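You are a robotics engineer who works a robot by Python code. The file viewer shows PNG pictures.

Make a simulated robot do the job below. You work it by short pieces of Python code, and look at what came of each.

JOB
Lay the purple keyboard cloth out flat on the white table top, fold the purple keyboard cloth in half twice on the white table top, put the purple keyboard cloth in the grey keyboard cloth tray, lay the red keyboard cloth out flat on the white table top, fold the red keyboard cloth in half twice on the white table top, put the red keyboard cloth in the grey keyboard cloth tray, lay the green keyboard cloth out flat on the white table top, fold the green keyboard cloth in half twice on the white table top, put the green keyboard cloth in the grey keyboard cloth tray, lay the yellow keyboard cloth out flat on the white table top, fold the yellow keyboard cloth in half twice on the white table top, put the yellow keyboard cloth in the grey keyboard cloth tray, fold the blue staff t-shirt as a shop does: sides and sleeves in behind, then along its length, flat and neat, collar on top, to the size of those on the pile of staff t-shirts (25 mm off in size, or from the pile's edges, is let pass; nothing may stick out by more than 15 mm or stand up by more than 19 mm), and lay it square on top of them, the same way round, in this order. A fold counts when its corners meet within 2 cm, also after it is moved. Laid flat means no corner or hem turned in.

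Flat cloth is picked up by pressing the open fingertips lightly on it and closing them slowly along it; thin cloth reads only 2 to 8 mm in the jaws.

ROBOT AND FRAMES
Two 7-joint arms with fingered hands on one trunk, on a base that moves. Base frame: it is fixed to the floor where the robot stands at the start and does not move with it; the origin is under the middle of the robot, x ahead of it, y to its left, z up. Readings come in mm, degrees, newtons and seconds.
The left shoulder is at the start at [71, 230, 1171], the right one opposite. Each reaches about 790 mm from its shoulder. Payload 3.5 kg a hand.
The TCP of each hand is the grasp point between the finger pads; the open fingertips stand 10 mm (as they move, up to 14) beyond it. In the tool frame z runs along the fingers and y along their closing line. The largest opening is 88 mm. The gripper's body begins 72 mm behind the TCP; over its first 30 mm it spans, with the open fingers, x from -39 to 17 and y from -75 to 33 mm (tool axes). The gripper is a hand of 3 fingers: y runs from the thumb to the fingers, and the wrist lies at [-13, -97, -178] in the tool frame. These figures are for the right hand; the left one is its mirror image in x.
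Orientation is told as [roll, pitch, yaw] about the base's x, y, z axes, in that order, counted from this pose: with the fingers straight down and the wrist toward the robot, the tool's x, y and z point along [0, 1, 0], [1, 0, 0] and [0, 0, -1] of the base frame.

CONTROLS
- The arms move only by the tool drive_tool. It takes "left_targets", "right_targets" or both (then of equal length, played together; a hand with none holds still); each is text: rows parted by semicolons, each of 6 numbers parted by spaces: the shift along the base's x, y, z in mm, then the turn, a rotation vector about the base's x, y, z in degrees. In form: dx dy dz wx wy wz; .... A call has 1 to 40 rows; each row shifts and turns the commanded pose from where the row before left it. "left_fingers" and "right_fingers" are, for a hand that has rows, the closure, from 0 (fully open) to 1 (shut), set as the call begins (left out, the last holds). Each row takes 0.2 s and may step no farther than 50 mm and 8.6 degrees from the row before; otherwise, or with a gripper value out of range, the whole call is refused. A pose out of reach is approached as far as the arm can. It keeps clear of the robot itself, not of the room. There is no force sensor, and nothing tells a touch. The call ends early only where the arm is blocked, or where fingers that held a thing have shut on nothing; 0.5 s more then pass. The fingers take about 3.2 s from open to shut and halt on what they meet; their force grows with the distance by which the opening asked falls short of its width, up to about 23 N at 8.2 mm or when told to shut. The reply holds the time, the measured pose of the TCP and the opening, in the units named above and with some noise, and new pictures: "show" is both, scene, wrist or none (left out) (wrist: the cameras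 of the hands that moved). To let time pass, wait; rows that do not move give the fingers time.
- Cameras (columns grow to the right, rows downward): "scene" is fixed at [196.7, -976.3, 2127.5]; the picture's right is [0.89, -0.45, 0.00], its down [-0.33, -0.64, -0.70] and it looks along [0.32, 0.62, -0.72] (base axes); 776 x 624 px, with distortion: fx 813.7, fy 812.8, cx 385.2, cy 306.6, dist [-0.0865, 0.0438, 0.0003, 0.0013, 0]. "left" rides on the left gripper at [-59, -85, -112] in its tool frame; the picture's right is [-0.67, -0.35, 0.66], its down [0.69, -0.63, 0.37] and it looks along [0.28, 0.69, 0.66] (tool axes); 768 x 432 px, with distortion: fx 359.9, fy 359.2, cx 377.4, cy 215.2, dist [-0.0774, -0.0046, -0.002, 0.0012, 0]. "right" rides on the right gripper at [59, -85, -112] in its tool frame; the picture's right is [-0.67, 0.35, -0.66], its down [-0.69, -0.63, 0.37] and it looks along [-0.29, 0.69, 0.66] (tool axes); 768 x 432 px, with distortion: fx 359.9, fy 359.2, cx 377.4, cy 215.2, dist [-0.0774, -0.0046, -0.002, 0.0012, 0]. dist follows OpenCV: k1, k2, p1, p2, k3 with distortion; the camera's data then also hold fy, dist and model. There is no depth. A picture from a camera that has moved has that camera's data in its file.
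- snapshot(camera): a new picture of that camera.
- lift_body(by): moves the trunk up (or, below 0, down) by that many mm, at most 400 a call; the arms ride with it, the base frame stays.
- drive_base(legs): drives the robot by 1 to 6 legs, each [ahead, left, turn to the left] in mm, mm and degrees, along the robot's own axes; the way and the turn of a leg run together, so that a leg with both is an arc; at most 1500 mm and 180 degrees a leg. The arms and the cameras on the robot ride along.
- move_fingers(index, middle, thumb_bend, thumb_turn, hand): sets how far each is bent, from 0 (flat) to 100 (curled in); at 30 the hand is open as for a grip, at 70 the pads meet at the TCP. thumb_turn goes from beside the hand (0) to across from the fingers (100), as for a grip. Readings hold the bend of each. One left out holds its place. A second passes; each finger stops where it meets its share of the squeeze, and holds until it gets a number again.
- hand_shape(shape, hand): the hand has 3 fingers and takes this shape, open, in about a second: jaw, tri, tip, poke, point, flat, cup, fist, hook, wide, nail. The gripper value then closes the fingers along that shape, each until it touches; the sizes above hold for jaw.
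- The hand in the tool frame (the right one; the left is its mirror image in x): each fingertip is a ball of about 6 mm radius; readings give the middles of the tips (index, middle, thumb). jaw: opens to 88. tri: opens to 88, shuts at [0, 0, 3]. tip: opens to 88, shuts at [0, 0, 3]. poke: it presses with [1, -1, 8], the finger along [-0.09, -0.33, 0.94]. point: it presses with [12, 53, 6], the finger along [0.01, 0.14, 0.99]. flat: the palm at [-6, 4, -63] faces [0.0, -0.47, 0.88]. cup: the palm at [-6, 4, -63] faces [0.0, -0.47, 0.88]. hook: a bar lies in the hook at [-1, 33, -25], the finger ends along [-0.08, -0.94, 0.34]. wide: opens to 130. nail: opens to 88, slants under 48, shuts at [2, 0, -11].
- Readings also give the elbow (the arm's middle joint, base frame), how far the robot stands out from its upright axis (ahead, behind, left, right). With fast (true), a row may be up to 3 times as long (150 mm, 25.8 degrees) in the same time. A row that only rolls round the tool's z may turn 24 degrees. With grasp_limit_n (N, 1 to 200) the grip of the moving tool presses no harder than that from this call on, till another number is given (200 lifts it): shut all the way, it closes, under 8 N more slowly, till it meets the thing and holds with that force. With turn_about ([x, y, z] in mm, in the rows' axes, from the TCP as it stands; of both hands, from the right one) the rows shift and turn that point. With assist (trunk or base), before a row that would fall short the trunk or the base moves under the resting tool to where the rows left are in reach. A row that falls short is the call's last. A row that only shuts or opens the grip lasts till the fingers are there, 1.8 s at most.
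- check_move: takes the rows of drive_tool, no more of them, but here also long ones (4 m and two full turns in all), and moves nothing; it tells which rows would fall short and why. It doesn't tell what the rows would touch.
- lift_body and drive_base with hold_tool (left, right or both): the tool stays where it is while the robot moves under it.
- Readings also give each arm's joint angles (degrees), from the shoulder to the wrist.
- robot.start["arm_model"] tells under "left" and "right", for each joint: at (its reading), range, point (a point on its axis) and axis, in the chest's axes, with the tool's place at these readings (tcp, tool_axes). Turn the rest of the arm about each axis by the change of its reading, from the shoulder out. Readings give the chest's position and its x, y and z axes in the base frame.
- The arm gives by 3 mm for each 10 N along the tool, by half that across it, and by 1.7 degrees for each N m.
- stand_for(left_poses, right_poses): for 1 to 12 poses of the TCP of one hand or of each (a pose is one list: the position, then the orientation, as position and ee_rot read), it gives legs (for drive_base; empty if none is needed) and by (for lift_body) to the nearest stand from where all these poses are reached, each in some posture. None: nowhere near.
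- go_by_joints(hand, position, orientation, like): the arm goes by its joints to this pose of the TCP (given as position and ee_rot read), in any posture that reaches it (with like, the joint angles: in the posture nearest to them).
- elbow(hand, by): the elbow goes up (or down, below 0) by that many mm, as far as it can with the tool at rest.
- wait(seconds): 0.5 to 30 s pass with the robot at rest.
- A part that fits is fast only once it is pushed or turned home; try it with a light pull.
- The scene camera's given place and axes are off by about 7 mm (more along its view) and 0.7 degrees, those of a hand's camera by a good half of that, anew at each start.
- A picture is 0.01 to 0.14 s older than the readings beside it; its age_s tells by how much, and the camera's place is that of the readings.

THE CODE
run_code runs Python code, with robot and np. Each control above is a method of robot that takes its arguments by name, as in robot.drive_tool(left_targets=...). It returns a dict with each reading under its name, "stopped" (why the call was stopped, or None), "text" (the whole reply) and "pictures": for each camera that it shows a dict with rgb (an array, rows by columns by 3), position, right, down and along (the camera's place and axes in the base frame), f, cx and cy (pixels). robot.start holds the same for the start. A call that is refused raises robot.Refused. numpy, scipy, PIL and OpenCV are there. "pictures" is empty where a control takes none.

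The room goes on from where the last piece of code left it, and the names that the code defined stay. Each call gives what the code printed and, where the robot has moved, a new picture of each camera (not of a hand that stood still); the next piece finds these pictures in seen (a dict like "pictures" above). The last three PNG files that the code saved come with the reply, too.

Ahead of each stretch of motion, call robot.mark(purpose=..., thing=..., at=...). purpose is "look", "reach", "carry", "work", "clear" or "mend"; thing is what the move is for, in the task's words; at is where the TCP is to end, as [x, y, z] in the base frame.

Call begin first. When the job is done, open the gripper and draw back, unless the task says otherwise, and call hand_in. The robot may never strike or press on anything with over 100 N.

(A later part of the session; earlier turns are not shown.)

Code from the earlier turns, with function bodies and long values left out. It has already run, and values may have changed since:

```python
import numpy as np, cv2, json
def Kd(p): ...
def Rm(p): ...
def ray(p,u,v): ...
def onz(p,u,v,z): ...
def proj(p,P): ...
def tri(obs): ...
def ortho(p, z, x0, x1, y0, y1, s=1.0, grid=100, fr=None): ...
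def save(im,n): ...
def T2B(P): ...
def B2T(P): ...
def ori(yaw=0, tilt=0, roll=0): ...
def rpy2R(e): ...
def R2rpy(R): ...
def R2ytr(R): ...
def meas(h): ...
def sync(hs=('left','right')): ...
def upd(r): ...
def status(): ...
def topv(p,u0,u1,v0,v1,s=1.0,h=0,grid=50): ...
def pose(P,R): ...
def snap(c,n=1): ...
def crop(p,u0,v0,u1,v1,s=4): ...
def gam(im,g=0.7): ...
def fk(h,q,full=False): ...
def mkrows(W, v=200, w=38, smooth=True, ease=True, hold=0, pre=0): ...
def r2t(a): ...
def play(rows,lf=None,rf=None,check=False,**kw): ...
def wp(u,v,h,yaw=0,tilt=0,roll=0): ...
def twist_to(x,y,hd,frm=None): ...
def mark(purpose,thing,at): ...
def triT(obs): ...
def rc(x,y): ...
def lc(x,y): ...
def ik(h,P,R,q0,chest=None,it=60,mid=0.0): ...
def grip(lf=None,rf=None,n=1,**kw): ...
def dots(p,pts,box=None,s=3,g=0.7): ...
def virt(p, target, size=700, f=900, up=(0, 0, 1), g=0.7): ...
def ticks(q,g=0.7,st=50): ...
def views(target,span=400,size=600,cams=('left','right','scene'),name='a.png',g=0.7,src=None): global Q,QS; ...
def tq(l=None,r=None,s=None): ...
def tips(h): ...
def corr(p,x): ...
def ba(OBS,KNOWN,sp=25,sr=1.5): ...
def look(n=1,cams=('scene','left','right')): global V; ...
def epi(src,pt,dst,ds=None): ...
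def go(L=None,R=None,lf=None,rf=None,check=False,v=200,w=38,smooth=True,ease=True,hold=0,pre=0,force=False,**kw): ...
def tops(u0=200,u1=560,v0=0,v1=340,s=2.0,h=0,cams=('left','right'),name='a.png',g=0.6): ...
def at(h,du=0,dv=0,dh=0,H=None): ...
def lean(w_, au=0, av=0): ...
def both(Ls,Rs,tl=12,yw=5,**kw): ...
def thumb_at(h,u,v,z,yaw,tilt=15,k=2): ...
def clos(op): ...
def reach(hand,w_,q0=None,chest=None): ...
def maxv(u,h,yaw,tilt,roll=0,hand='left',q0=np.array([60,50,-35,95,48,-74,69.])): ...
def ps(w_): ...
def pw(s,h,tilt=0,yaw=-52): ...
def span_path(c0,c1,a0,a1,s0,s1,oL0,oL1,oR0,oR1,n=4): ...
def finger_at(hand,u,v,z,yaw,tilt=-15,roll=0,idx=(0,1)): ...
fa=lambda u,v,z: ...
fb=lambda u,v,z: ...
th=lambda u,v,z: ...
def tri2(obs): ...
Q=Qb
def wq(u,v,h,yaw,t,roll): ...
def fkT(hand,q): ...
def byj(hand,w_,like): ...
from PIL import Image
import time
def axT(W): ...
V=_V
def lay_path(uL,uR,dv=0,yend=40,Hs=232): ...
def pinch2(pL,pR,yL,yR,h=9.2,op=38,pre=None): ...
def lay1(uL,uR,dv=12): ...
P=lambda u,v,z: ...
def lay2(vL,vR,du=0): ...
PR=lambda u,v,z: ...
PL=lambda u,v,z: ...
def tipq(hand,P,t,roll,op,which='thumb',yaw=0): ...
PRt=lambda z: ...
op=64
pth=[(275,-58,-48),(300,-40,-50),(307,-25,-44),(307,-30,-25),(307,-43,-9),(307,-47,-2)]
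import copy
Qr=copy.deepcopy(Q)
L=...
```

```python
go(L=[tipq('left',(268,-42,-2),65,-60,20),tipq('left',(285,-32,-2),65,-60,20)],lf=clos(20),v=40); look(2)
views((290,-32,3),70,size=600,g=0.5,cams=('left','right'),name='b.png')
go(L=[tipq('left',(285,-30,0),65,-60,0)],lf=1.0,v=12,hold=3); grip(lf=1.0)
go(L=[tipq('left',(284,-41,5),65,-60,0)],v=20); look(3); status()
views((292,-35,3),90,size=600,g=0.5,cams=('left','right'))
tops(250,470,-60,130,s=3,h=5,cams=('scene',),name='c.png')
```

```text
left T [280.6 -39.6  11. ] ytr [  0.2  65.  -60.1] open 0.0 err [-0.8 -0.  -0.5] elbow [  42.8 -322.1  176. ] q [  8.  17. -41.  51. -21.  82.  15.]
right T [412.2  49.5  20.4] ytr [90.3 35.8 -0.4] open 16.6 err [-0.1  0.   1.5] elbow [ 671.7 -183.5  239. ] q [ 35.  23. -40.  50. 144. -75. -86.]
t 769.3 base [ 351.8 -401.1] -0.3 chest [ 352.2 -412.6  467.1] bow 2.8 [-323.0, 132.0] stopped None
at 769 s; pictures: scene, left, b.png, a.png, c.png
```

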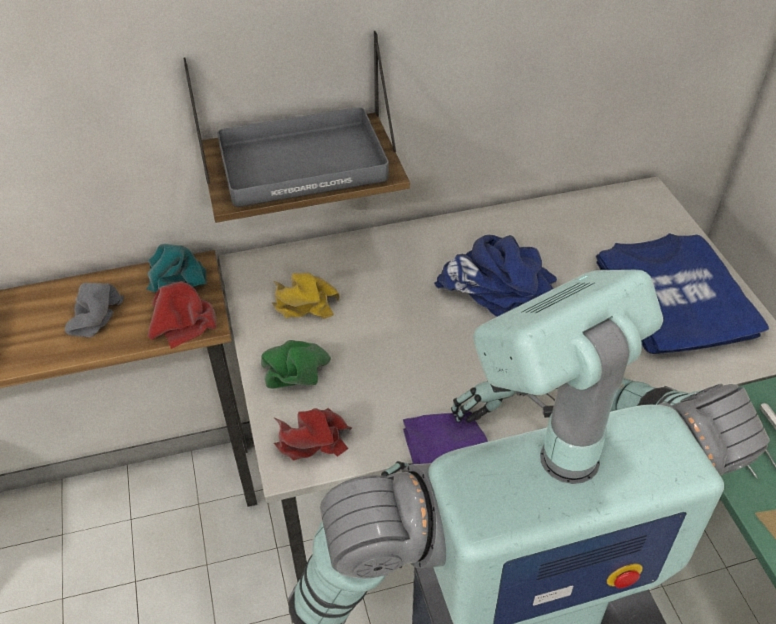

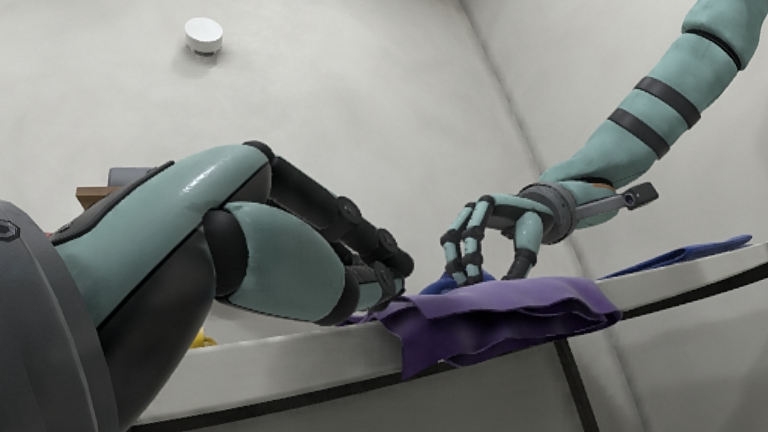

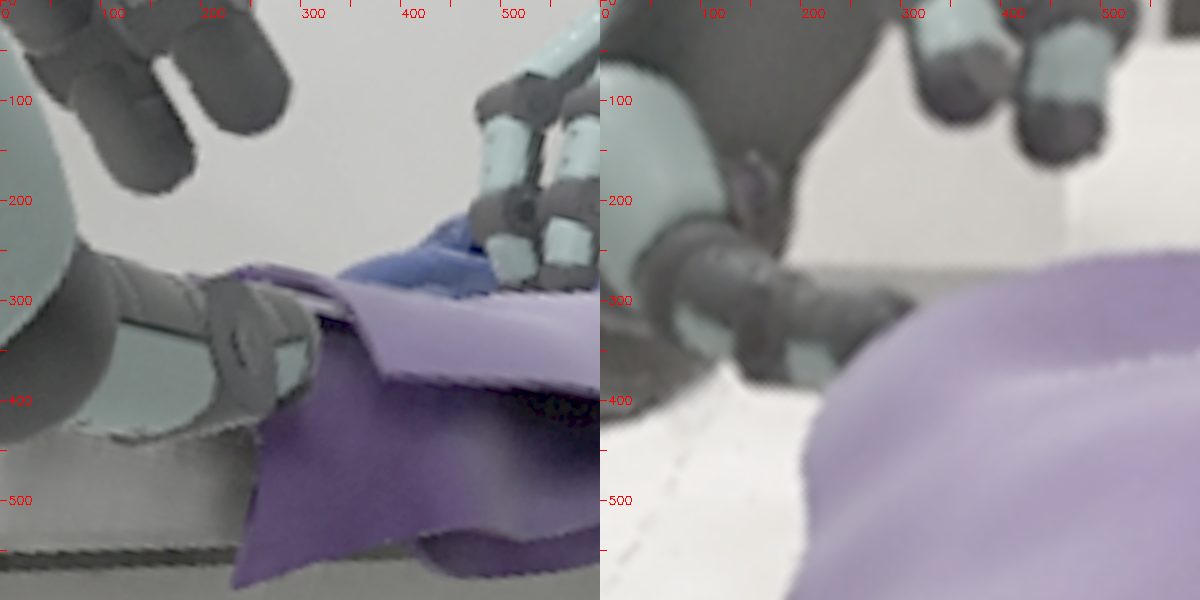

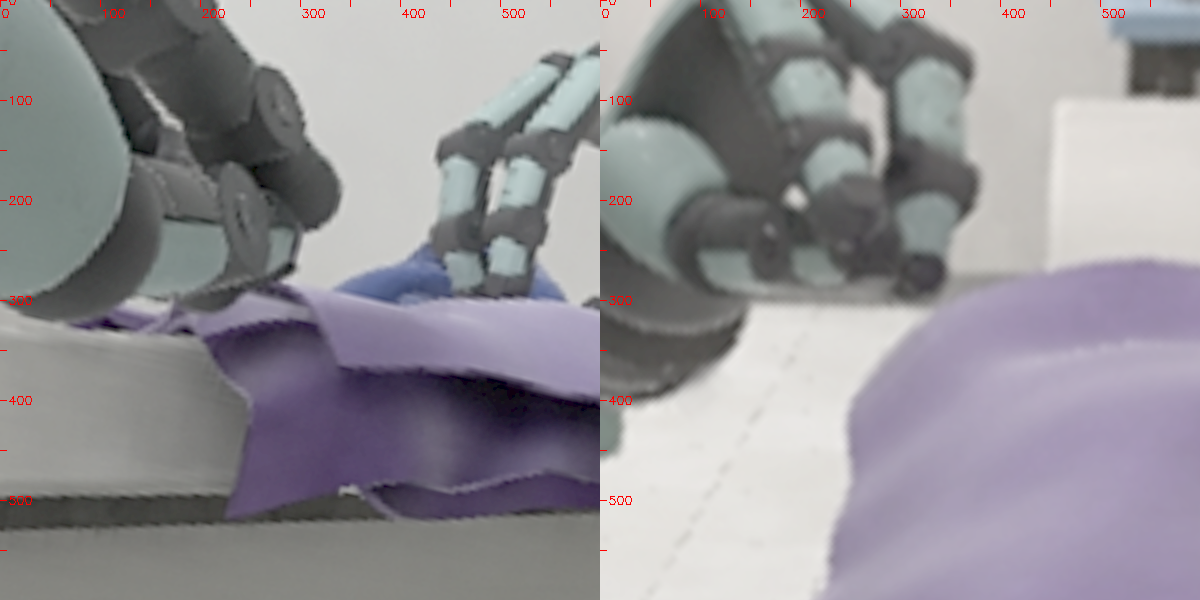

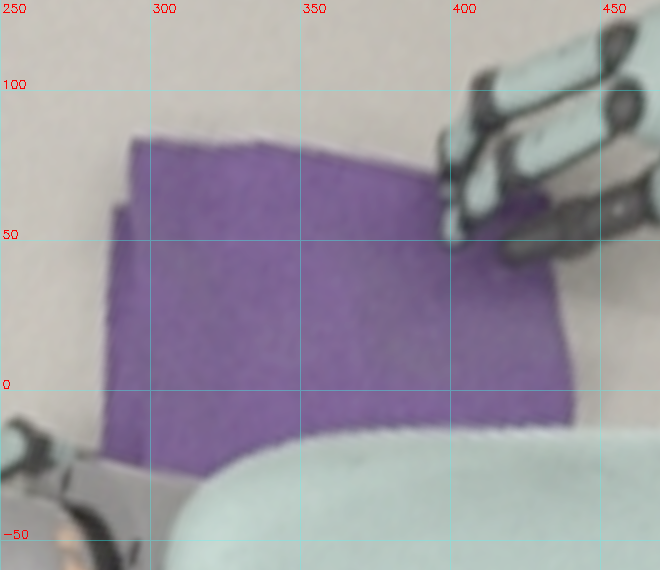

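```python
mark('mend','corner of the purple keyboard cloth',(288,-46,8))
op=50
pth=[(255,-62,-35),(280,-42,-50),(288,-27,-44),(288,-32,-25),(288,-44,-9),(288,-47,-2)]
L=[tipq('left',p,62,-40,op) for p in pth]
if go(L=L,check=True):
    go(L=L[:1],lf=clos(op),v=50); go(L=L[1:3],v=60); look(2); views((292,-30,-15),90,size=600,g=0.5,cams=('left','right'),name='b.png')
    go(L=L[3:],v=40); look(3); status()
    views((290,-42,2),70,size=700,g=0.5,cams=('left','right'))
```

```text
7 rows: every row is in reach
left T [285.4 -34.8  27.2] ytr [ -0.4  61.9 -39.6] open 49.5 err [-0.6 -0.5  0.3] elbow [  54.4 -402.4  171. ] q [ -7.  14. -32.  75. -11.  51.   9.]
right T [412.2  49.5  20.5] ytr [90.4 35.8 -0.4] open 16.5 err [-0.1  0.   1.6] elbow [ 671.7 -183.5  239. ] q [ 35.  23. -40.  50. 144. -76. -86.]
t 774.2 base [ 351.8 -401.1] -0.3 chest [ 352.3 -412.9  467.1] bow 2.8 [-323.0, 132.0] stopped None
at 774 s; pictures: scene, left, b.png, a.png
```

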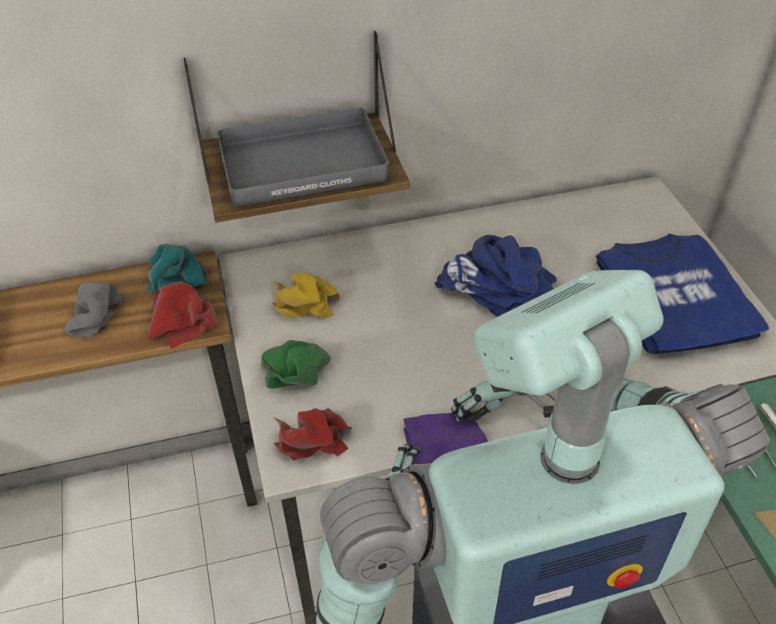

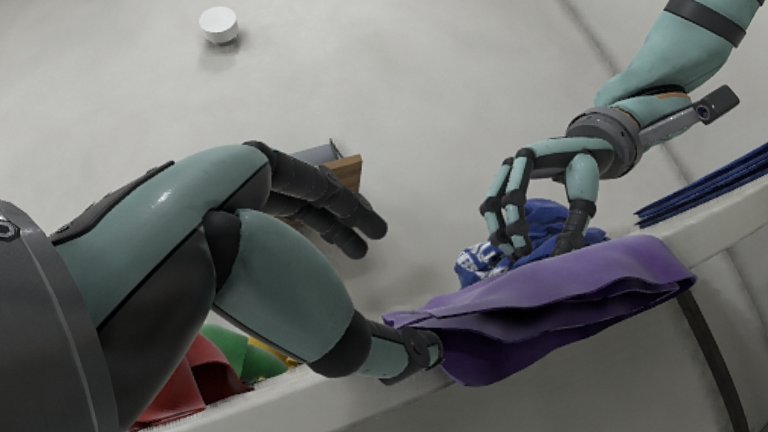

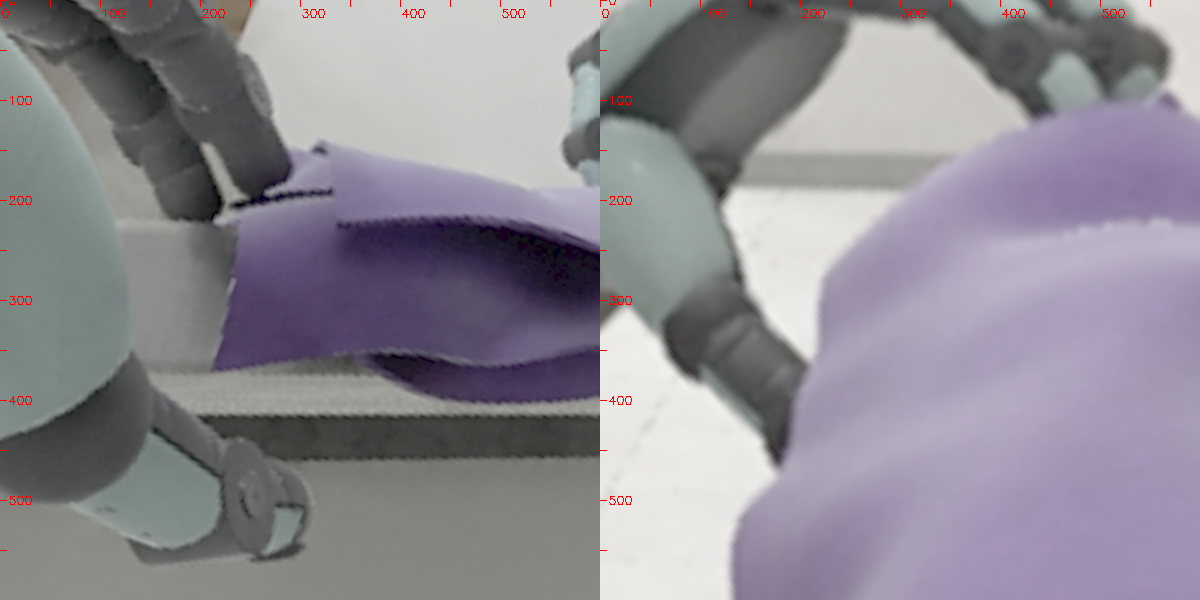

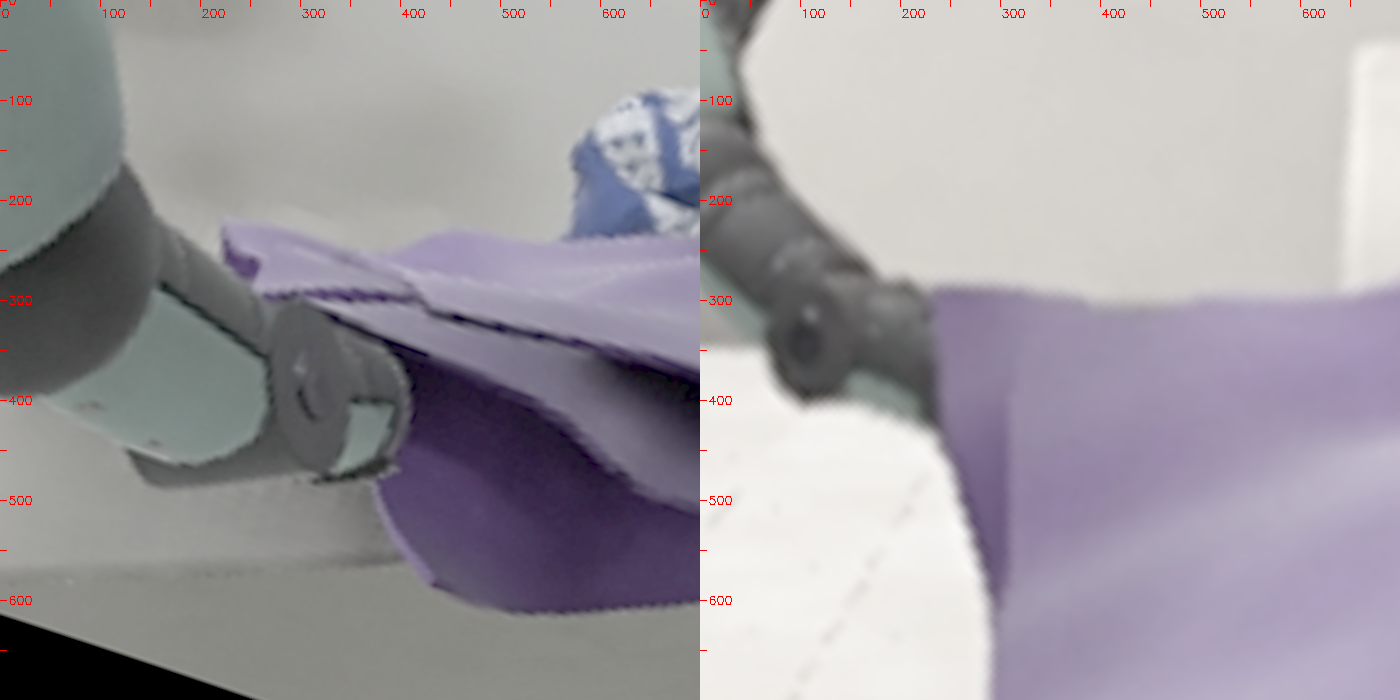

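```python
go(L=[tipq('left',(288,-43,-1),62,-40,50)],v=20)
go(L=[tipq('left',(288,-43,0),62,-40,0)],lf=1.0,v=14,hold=2); grip(lf=1.0); look(2)
views((290,-42,2),70,size=600,g=0.5,cams=('left','right'),name='b.png')
go(L=[tipq('left',(275,-40,20),58,-38,0),tipq('left',(255,-15,60),50,-30,0)],R=[at('right',10,0,25),wp(480,60,80,75,25)],v=70); look(2); status()
views((320,10,25),240,size=600,g=0.5)
```

```text
left T [253.4 -13.4  66.6] ytr [  0.   50.  -29.8] open 0.0 err [-0.1 -0.6 -0. ] elbow [  50.7 -443.   178. ] q [-15.  14. -25.  99.  -1.  15.  18.]
right T [480.2  59.8  80.8] ytr [75.1 25.  -0.2] open 17.1 err [ 0.2 -0.2  0.8] elbow [ 770.9 -218.   274. ] q [ 30.  43. -42.  83. 124. -50. -62.]
t 781.0 base [ 351.8 -401.1] -0.3 chest [ 352.9 -412.8  467.1] bow 2.8 [-323.0, 132.0] stopped None
at 781 s; pictures: scene, right, left, b.png, a.png
```

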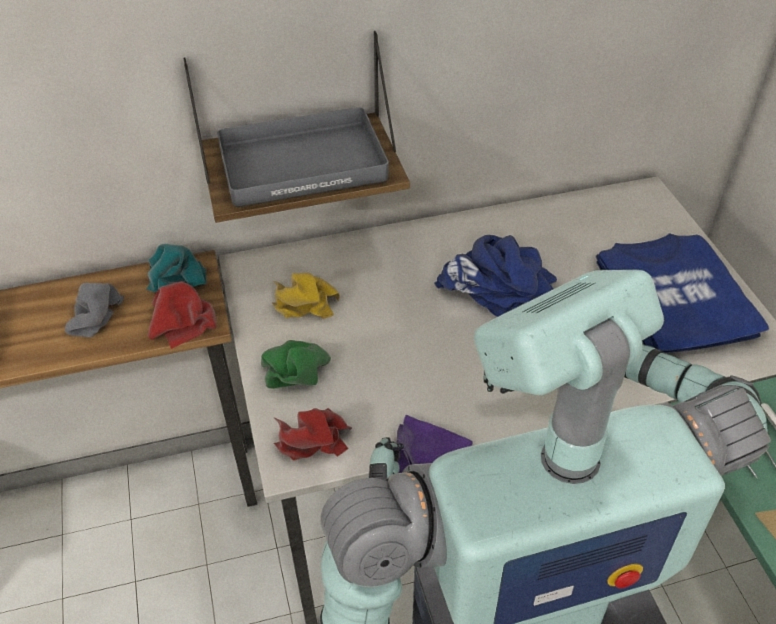

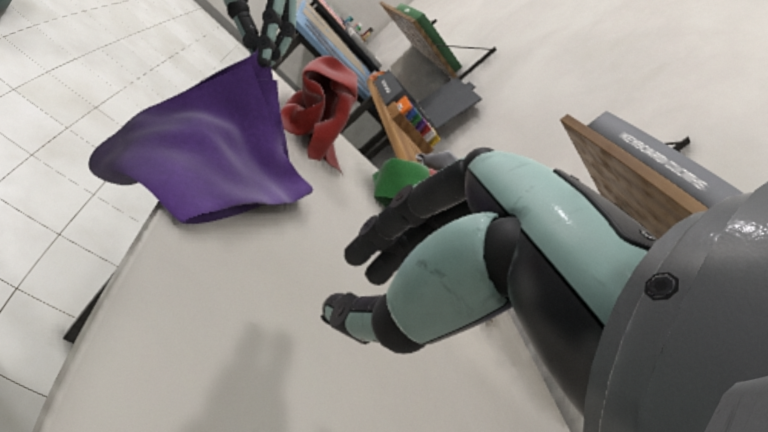

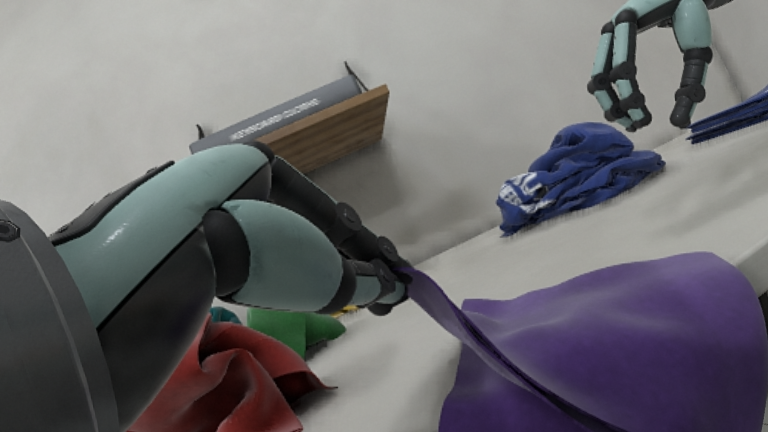

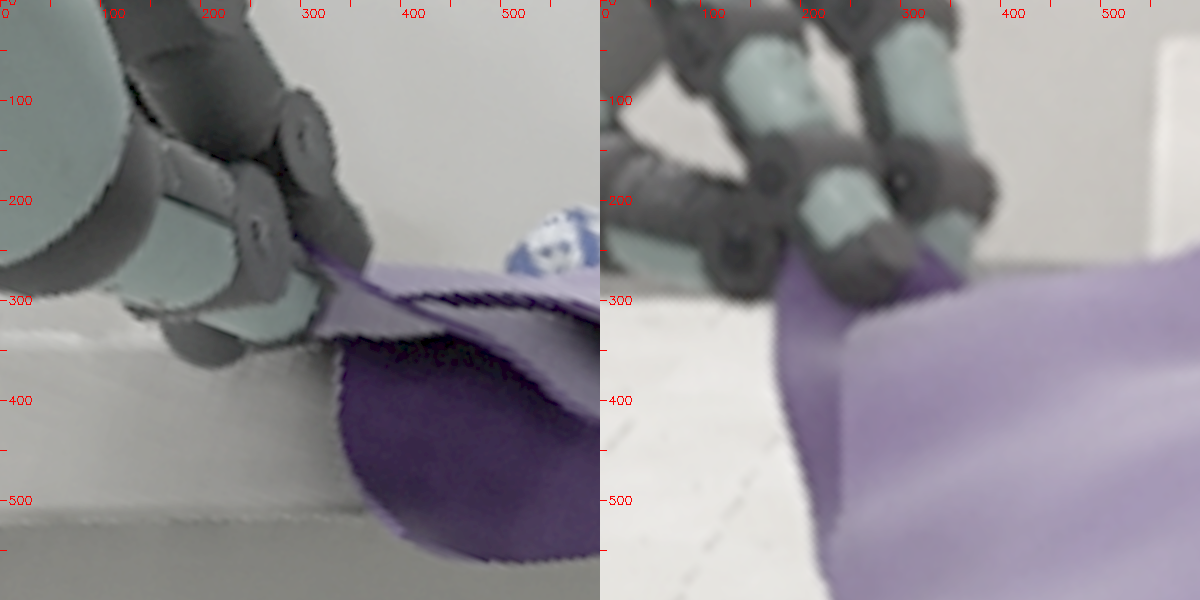

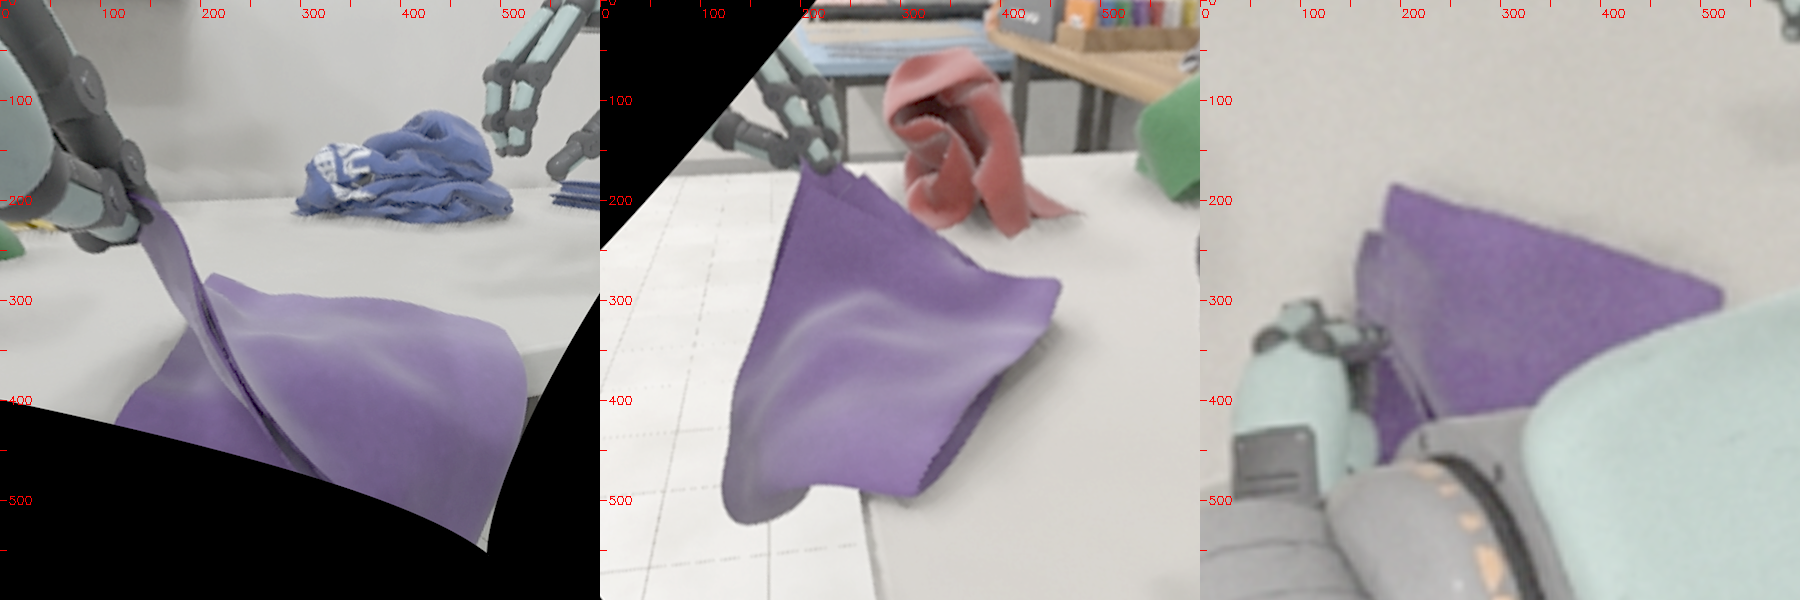

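```python
mark('reach','second corner of the purple keyboard cloth',(490,20,250))
L=[wp(265,30,200,-25,25,-10),wp(265,70,380,-70,-10),wp(262,80,455,-150,-40),wp(262,80,460,-220,-40)]
R=[wp(490,50,110,68,22),wp(495,35,170,58,20,8),wp(495,25,230,50,20,18),wp(492,20,250,45,20,25)]
if go(L=L,R=R,check=True,w=42):
    go(L=L,R=R,rf=clos(36),w=42); time.sleep(1.5); look(3); status()
    views((262,80,280),450,size=600)
```

```text
30 rows: every row is in reach
left T [262.3  80.6 459.9] ytr [140.  -40.1   0. ] open 0.0 err [ 0.3  0.6 -0.1] elbow [  4.8 -81.7 558. ] q [  97.   48.  -56.   93.  153. -136. -100.]
right T [492.   19.8 250.9] ytr [45.3 20.  24.5] open 35.8 err [ 0.  -0.2  0.9] elbow [ 853.7 -228.2  400. ] q [ 39.  71. -47. 116. 115. -33.  -4.]
t 787.8 base [ 351.8 -401.1] -0.3 chest [ 353.1 -410.9  466.6] bow 2.9 [-323.0, 132.0] stopped None
at 790 s; pictures: scene, right, left, a.png
```

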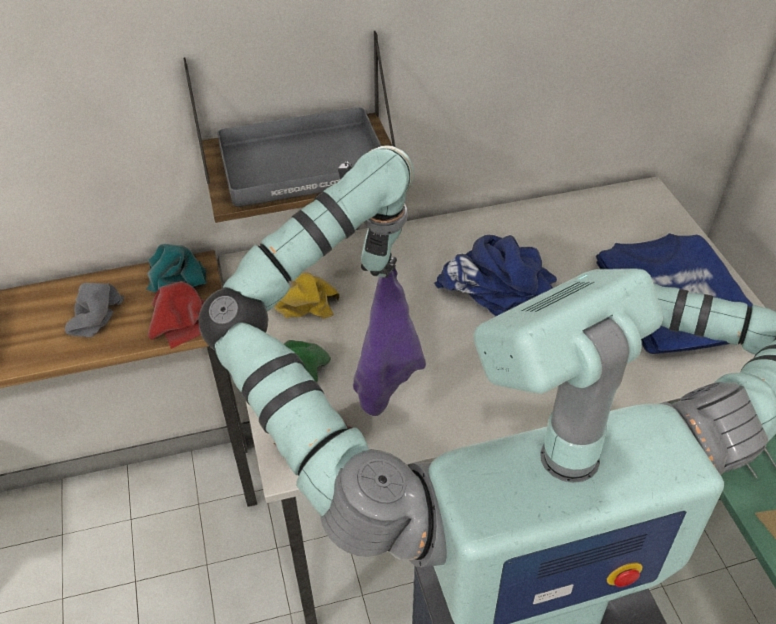

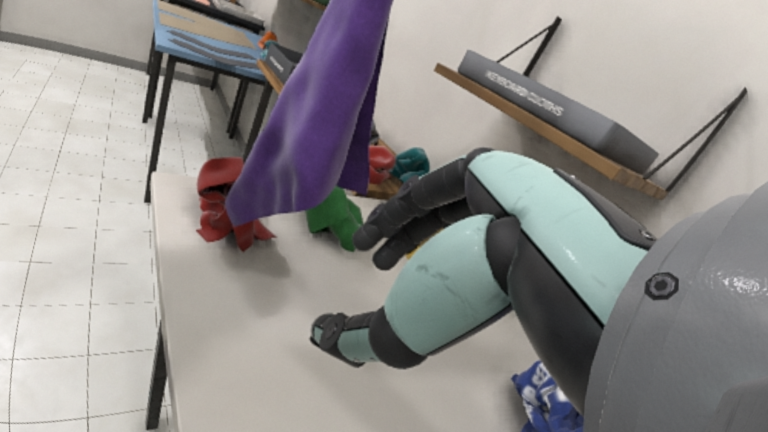

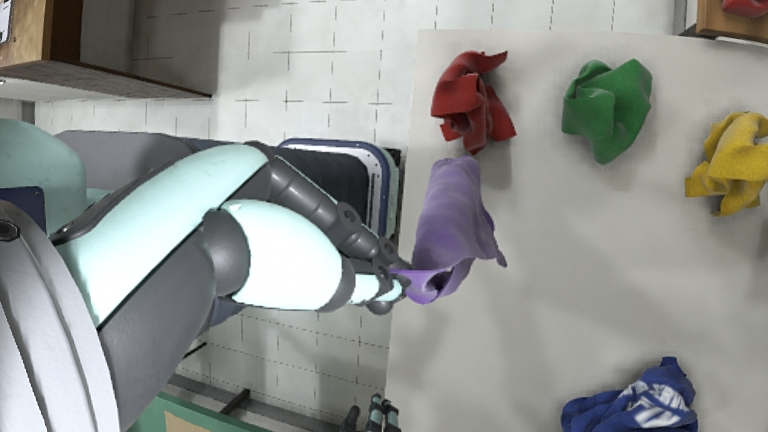

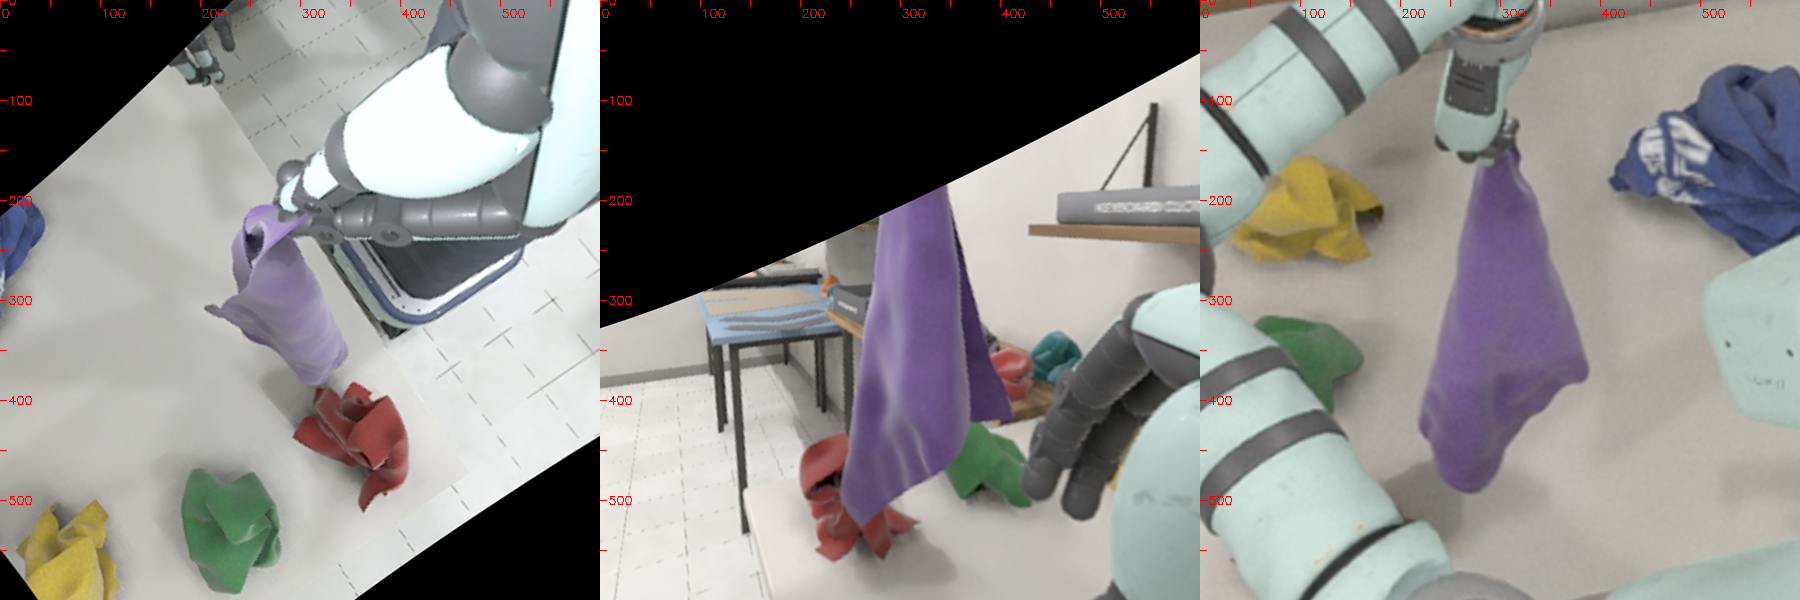

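```python
print('near',tq(r=(350,455),s=(387,378)))
print('far',tq(r=(412,418),l=(207,307)))
print('low',tq(r=(262,525),s=(272,492)))
im=V['left']['rgb'][200:340,370:530]
Image.fromarray((255*(np.asarray(im,float)/255)**0.8).astype(np.uint8)).resize((960,840),Image.BICUBIC).save('b.png')
views((285,95,200),230,size=700,cams=('right','scene'),g=0.55)
```

```text
near (array([331.4,  75.9, 182.8]), [8.4, 8.4])
far (array([316.1, 147.8, 194.7]), [1.5, 1.5])
low (array([231.5,  57.3,  78.8]), [1.3, 1.3])
at 790 s; pictures: b.png, a.png
```

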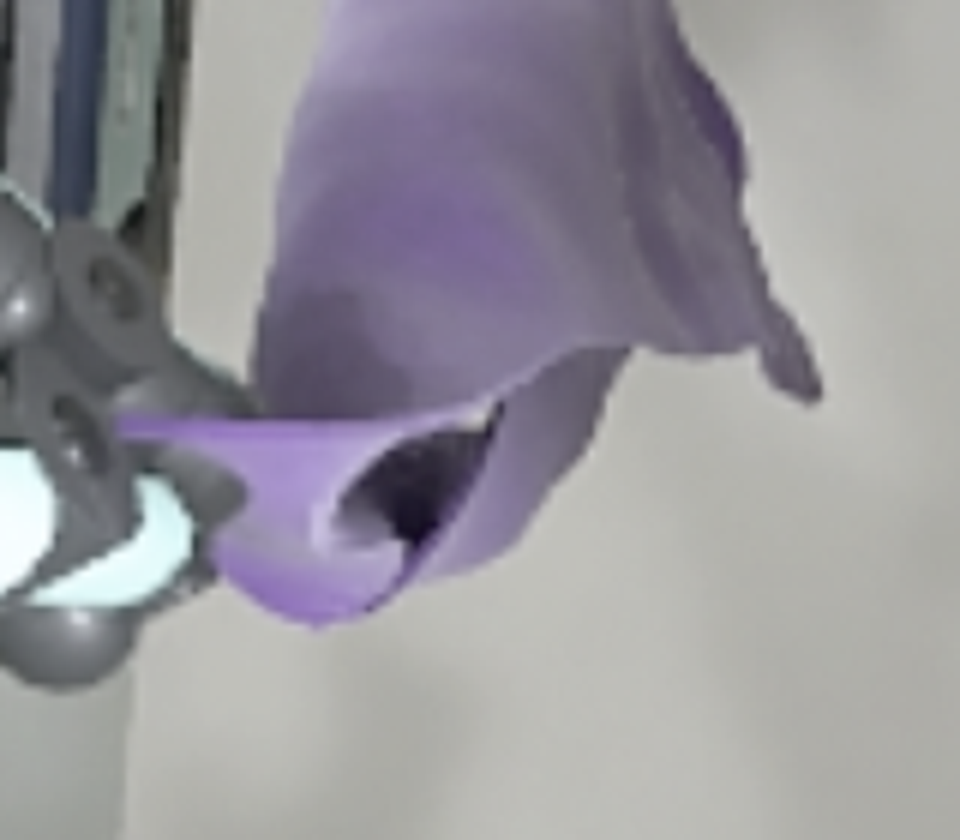

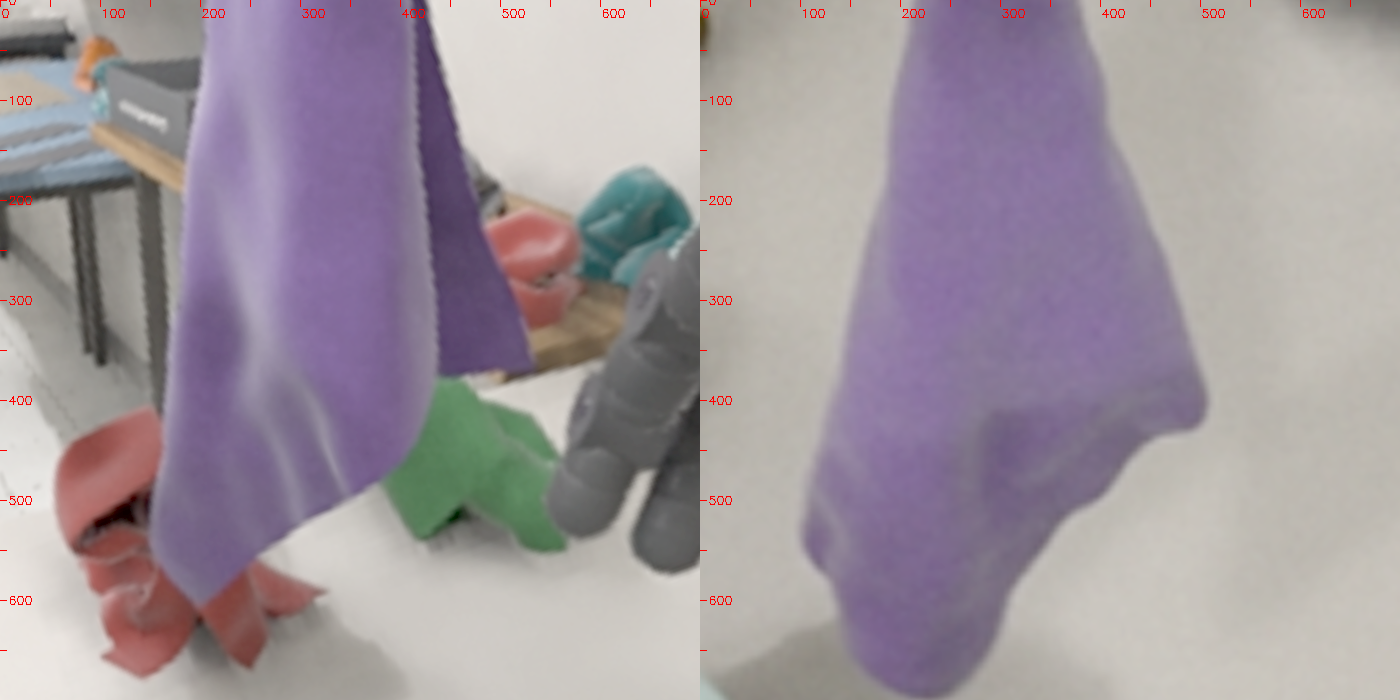

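```python
R=[wp(440,110,240,32,10,50),wp(365,167,228,20,0,70)]
if go(R=R,check=True):
    mark('reach','second corner of the purple keyboard cloth',(305,143,207))
    go(R=R,rf=clos(30)); time.sleep(0.3); look(3); status()
    views((312,145,205),130,size=600,g=0.55)
```

```text
8 rows: every row is in reach
left T [261.4  80.6 459.8] ytr [140.  -40.1   0. ] open 0.0 err [-0.6  0.6 -0.2] elbow [  4.8 -81.7 558. ] q [  97.   48.  -56.   93.  153. -136. -100.]
right T [364.3 167.2 228.8] ytr [19.9  0.1 70. ] open 30.4 err [-0.7  0.2  0.8] elbow [ 694.9 -118.4  321. ] q [ 52.  32. -48.  65. 140. -45.  11.]
t 792.5 base [ 351.8 -401.1] -0.3 chest [ 352.2 -410.2  467.1] bow 2.9 [-323.0, 132.0] stopped None
at 793 s; pictures: scene, right, a.png
```

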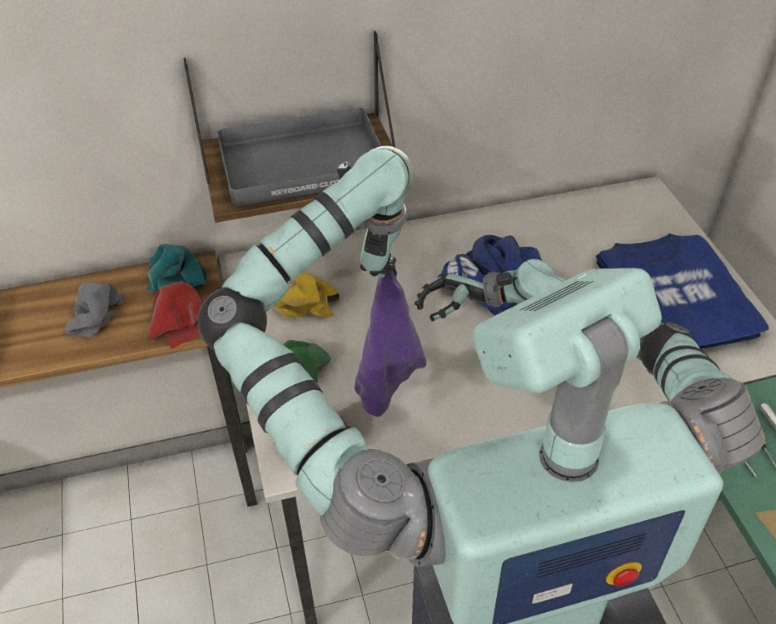

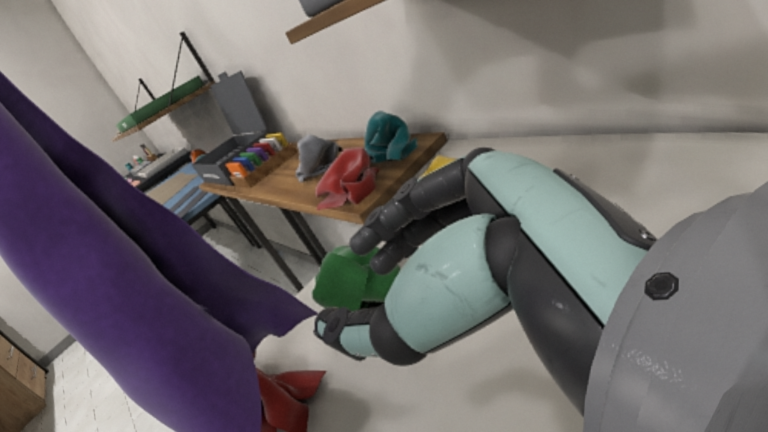

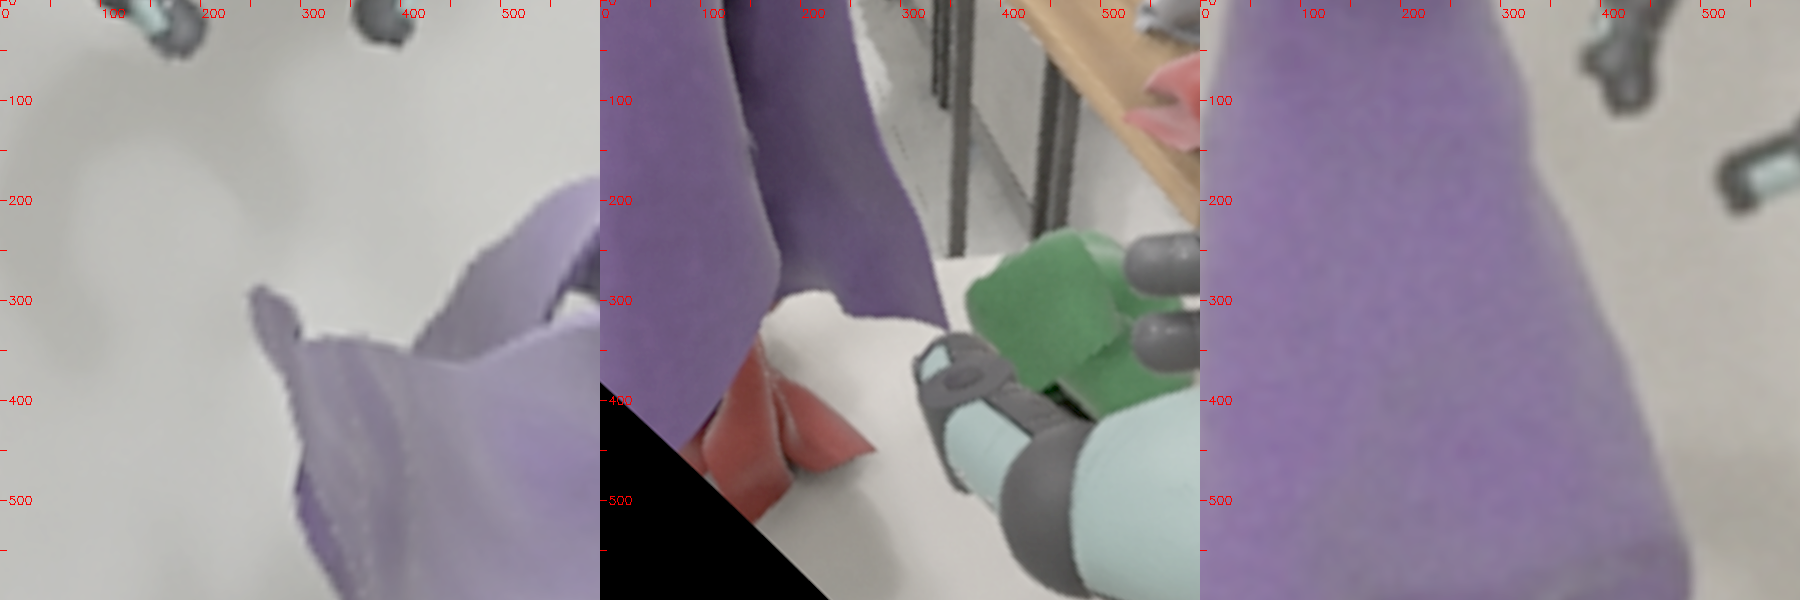

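```python
status()
try:
    print(tq(l=(258,287),r=(348,329)))
except Exception as e:
    print('err',e)
import inspect
views((312,147,200),140)
```

```text
left T [261.4  80.6 459.8] ytr [140.  -40.1   0. ] open 0.0 err [-0.6  0.6 -0.2] elbow [  4.8 -81.7 558. ] q [  97.   48.  -56.   93.  153. -136. -100.]
right T [364.3 167.2 228.8] ytr [19.9  0.1 70. ] open 30.4 err [-0.7  0.2  0.8] elbow [ 694.9 -118.4  321. ] q [ 52.  32. -48.  65. 140. -45.  11.]
t 792.5 base [ 351.8 -401.1] -0.3 chest [ 352.2 -410.2  467.1] bow 2.9 [-323.0, 132.0] stopped None
(array([314. , 155.4, 197.2]), [0.0, 0.0])
at 793 s; pictures: a.png
```

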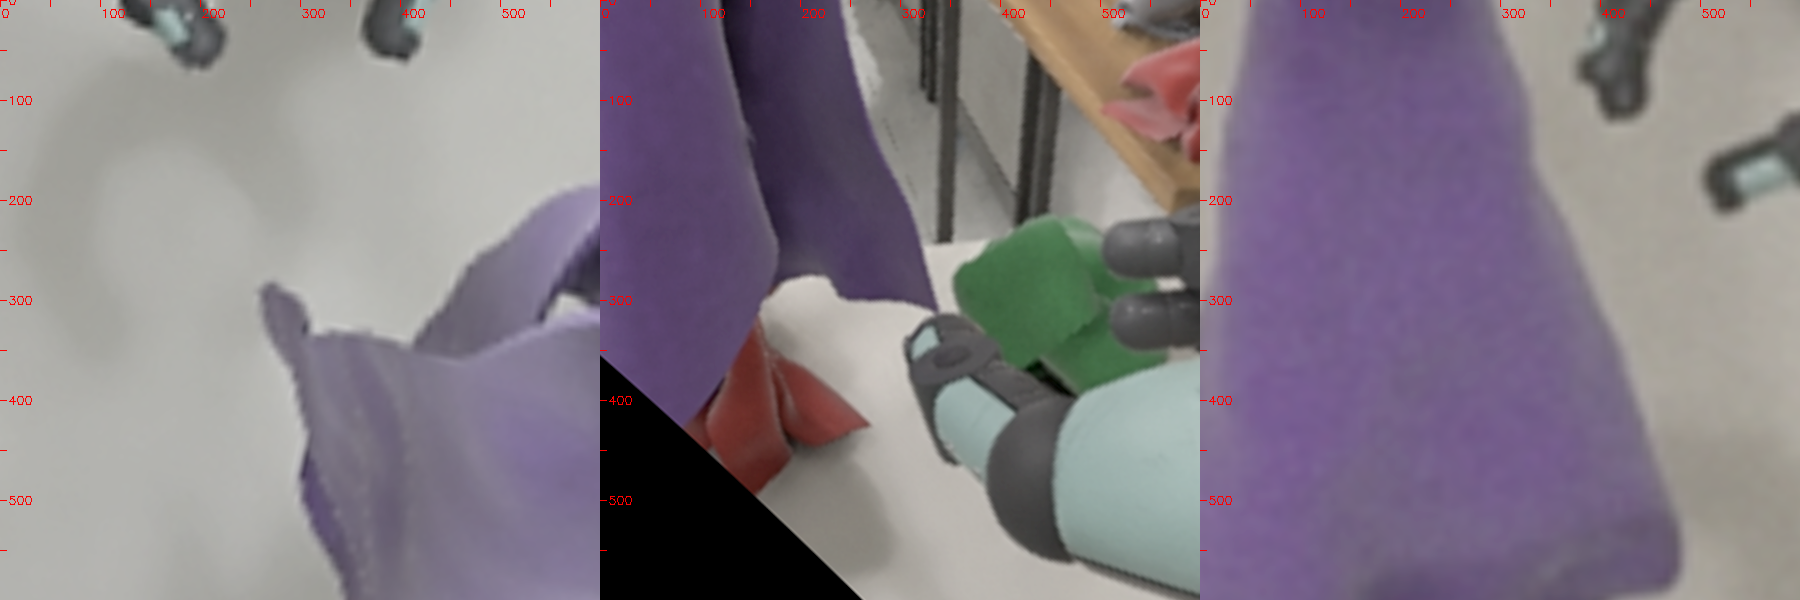

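```python
look(2)
print(tq(l=(262,285),r=(342,318)))
import cv2
save(np.vstack([np.hstack([V['left']['rgb'],V['right']['rgb']])]),'b.png')
save(V['scene']['rgb'],'c.png')
```

```text
(array([313.9, 157. , 194.7]), [0.2, 0.2])
at 793 s; pictures: b.png, c.png
```

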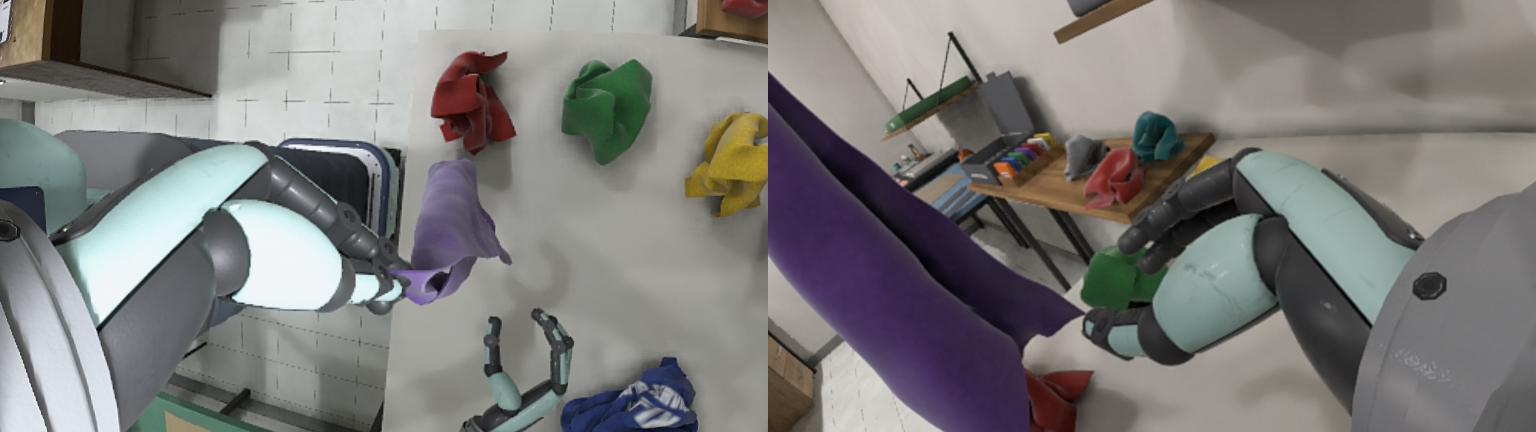

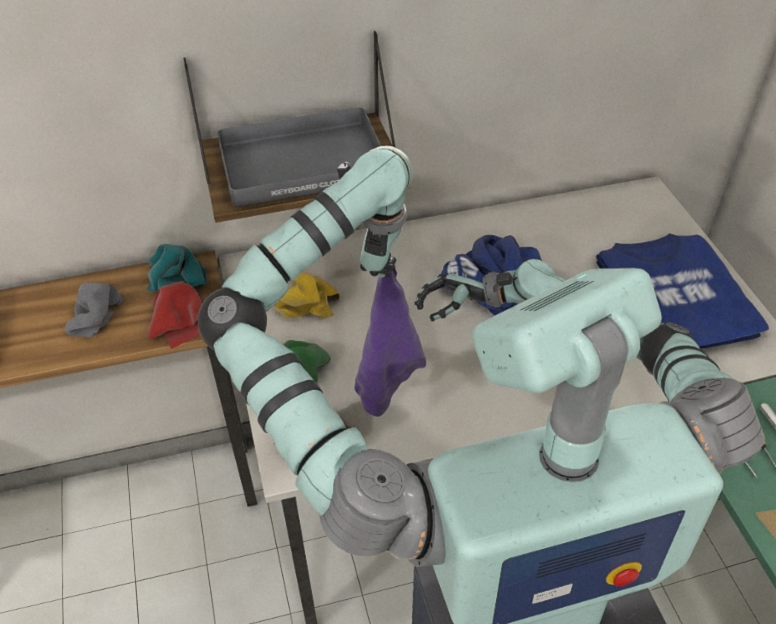

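```python
views((305,147,205),100)
print(tq(l=(300,300),r=(300,300)))
```

```text
(array([305., 147., 205.]), [0.0, 0.0])
at 793 s; pictures: a.png
```

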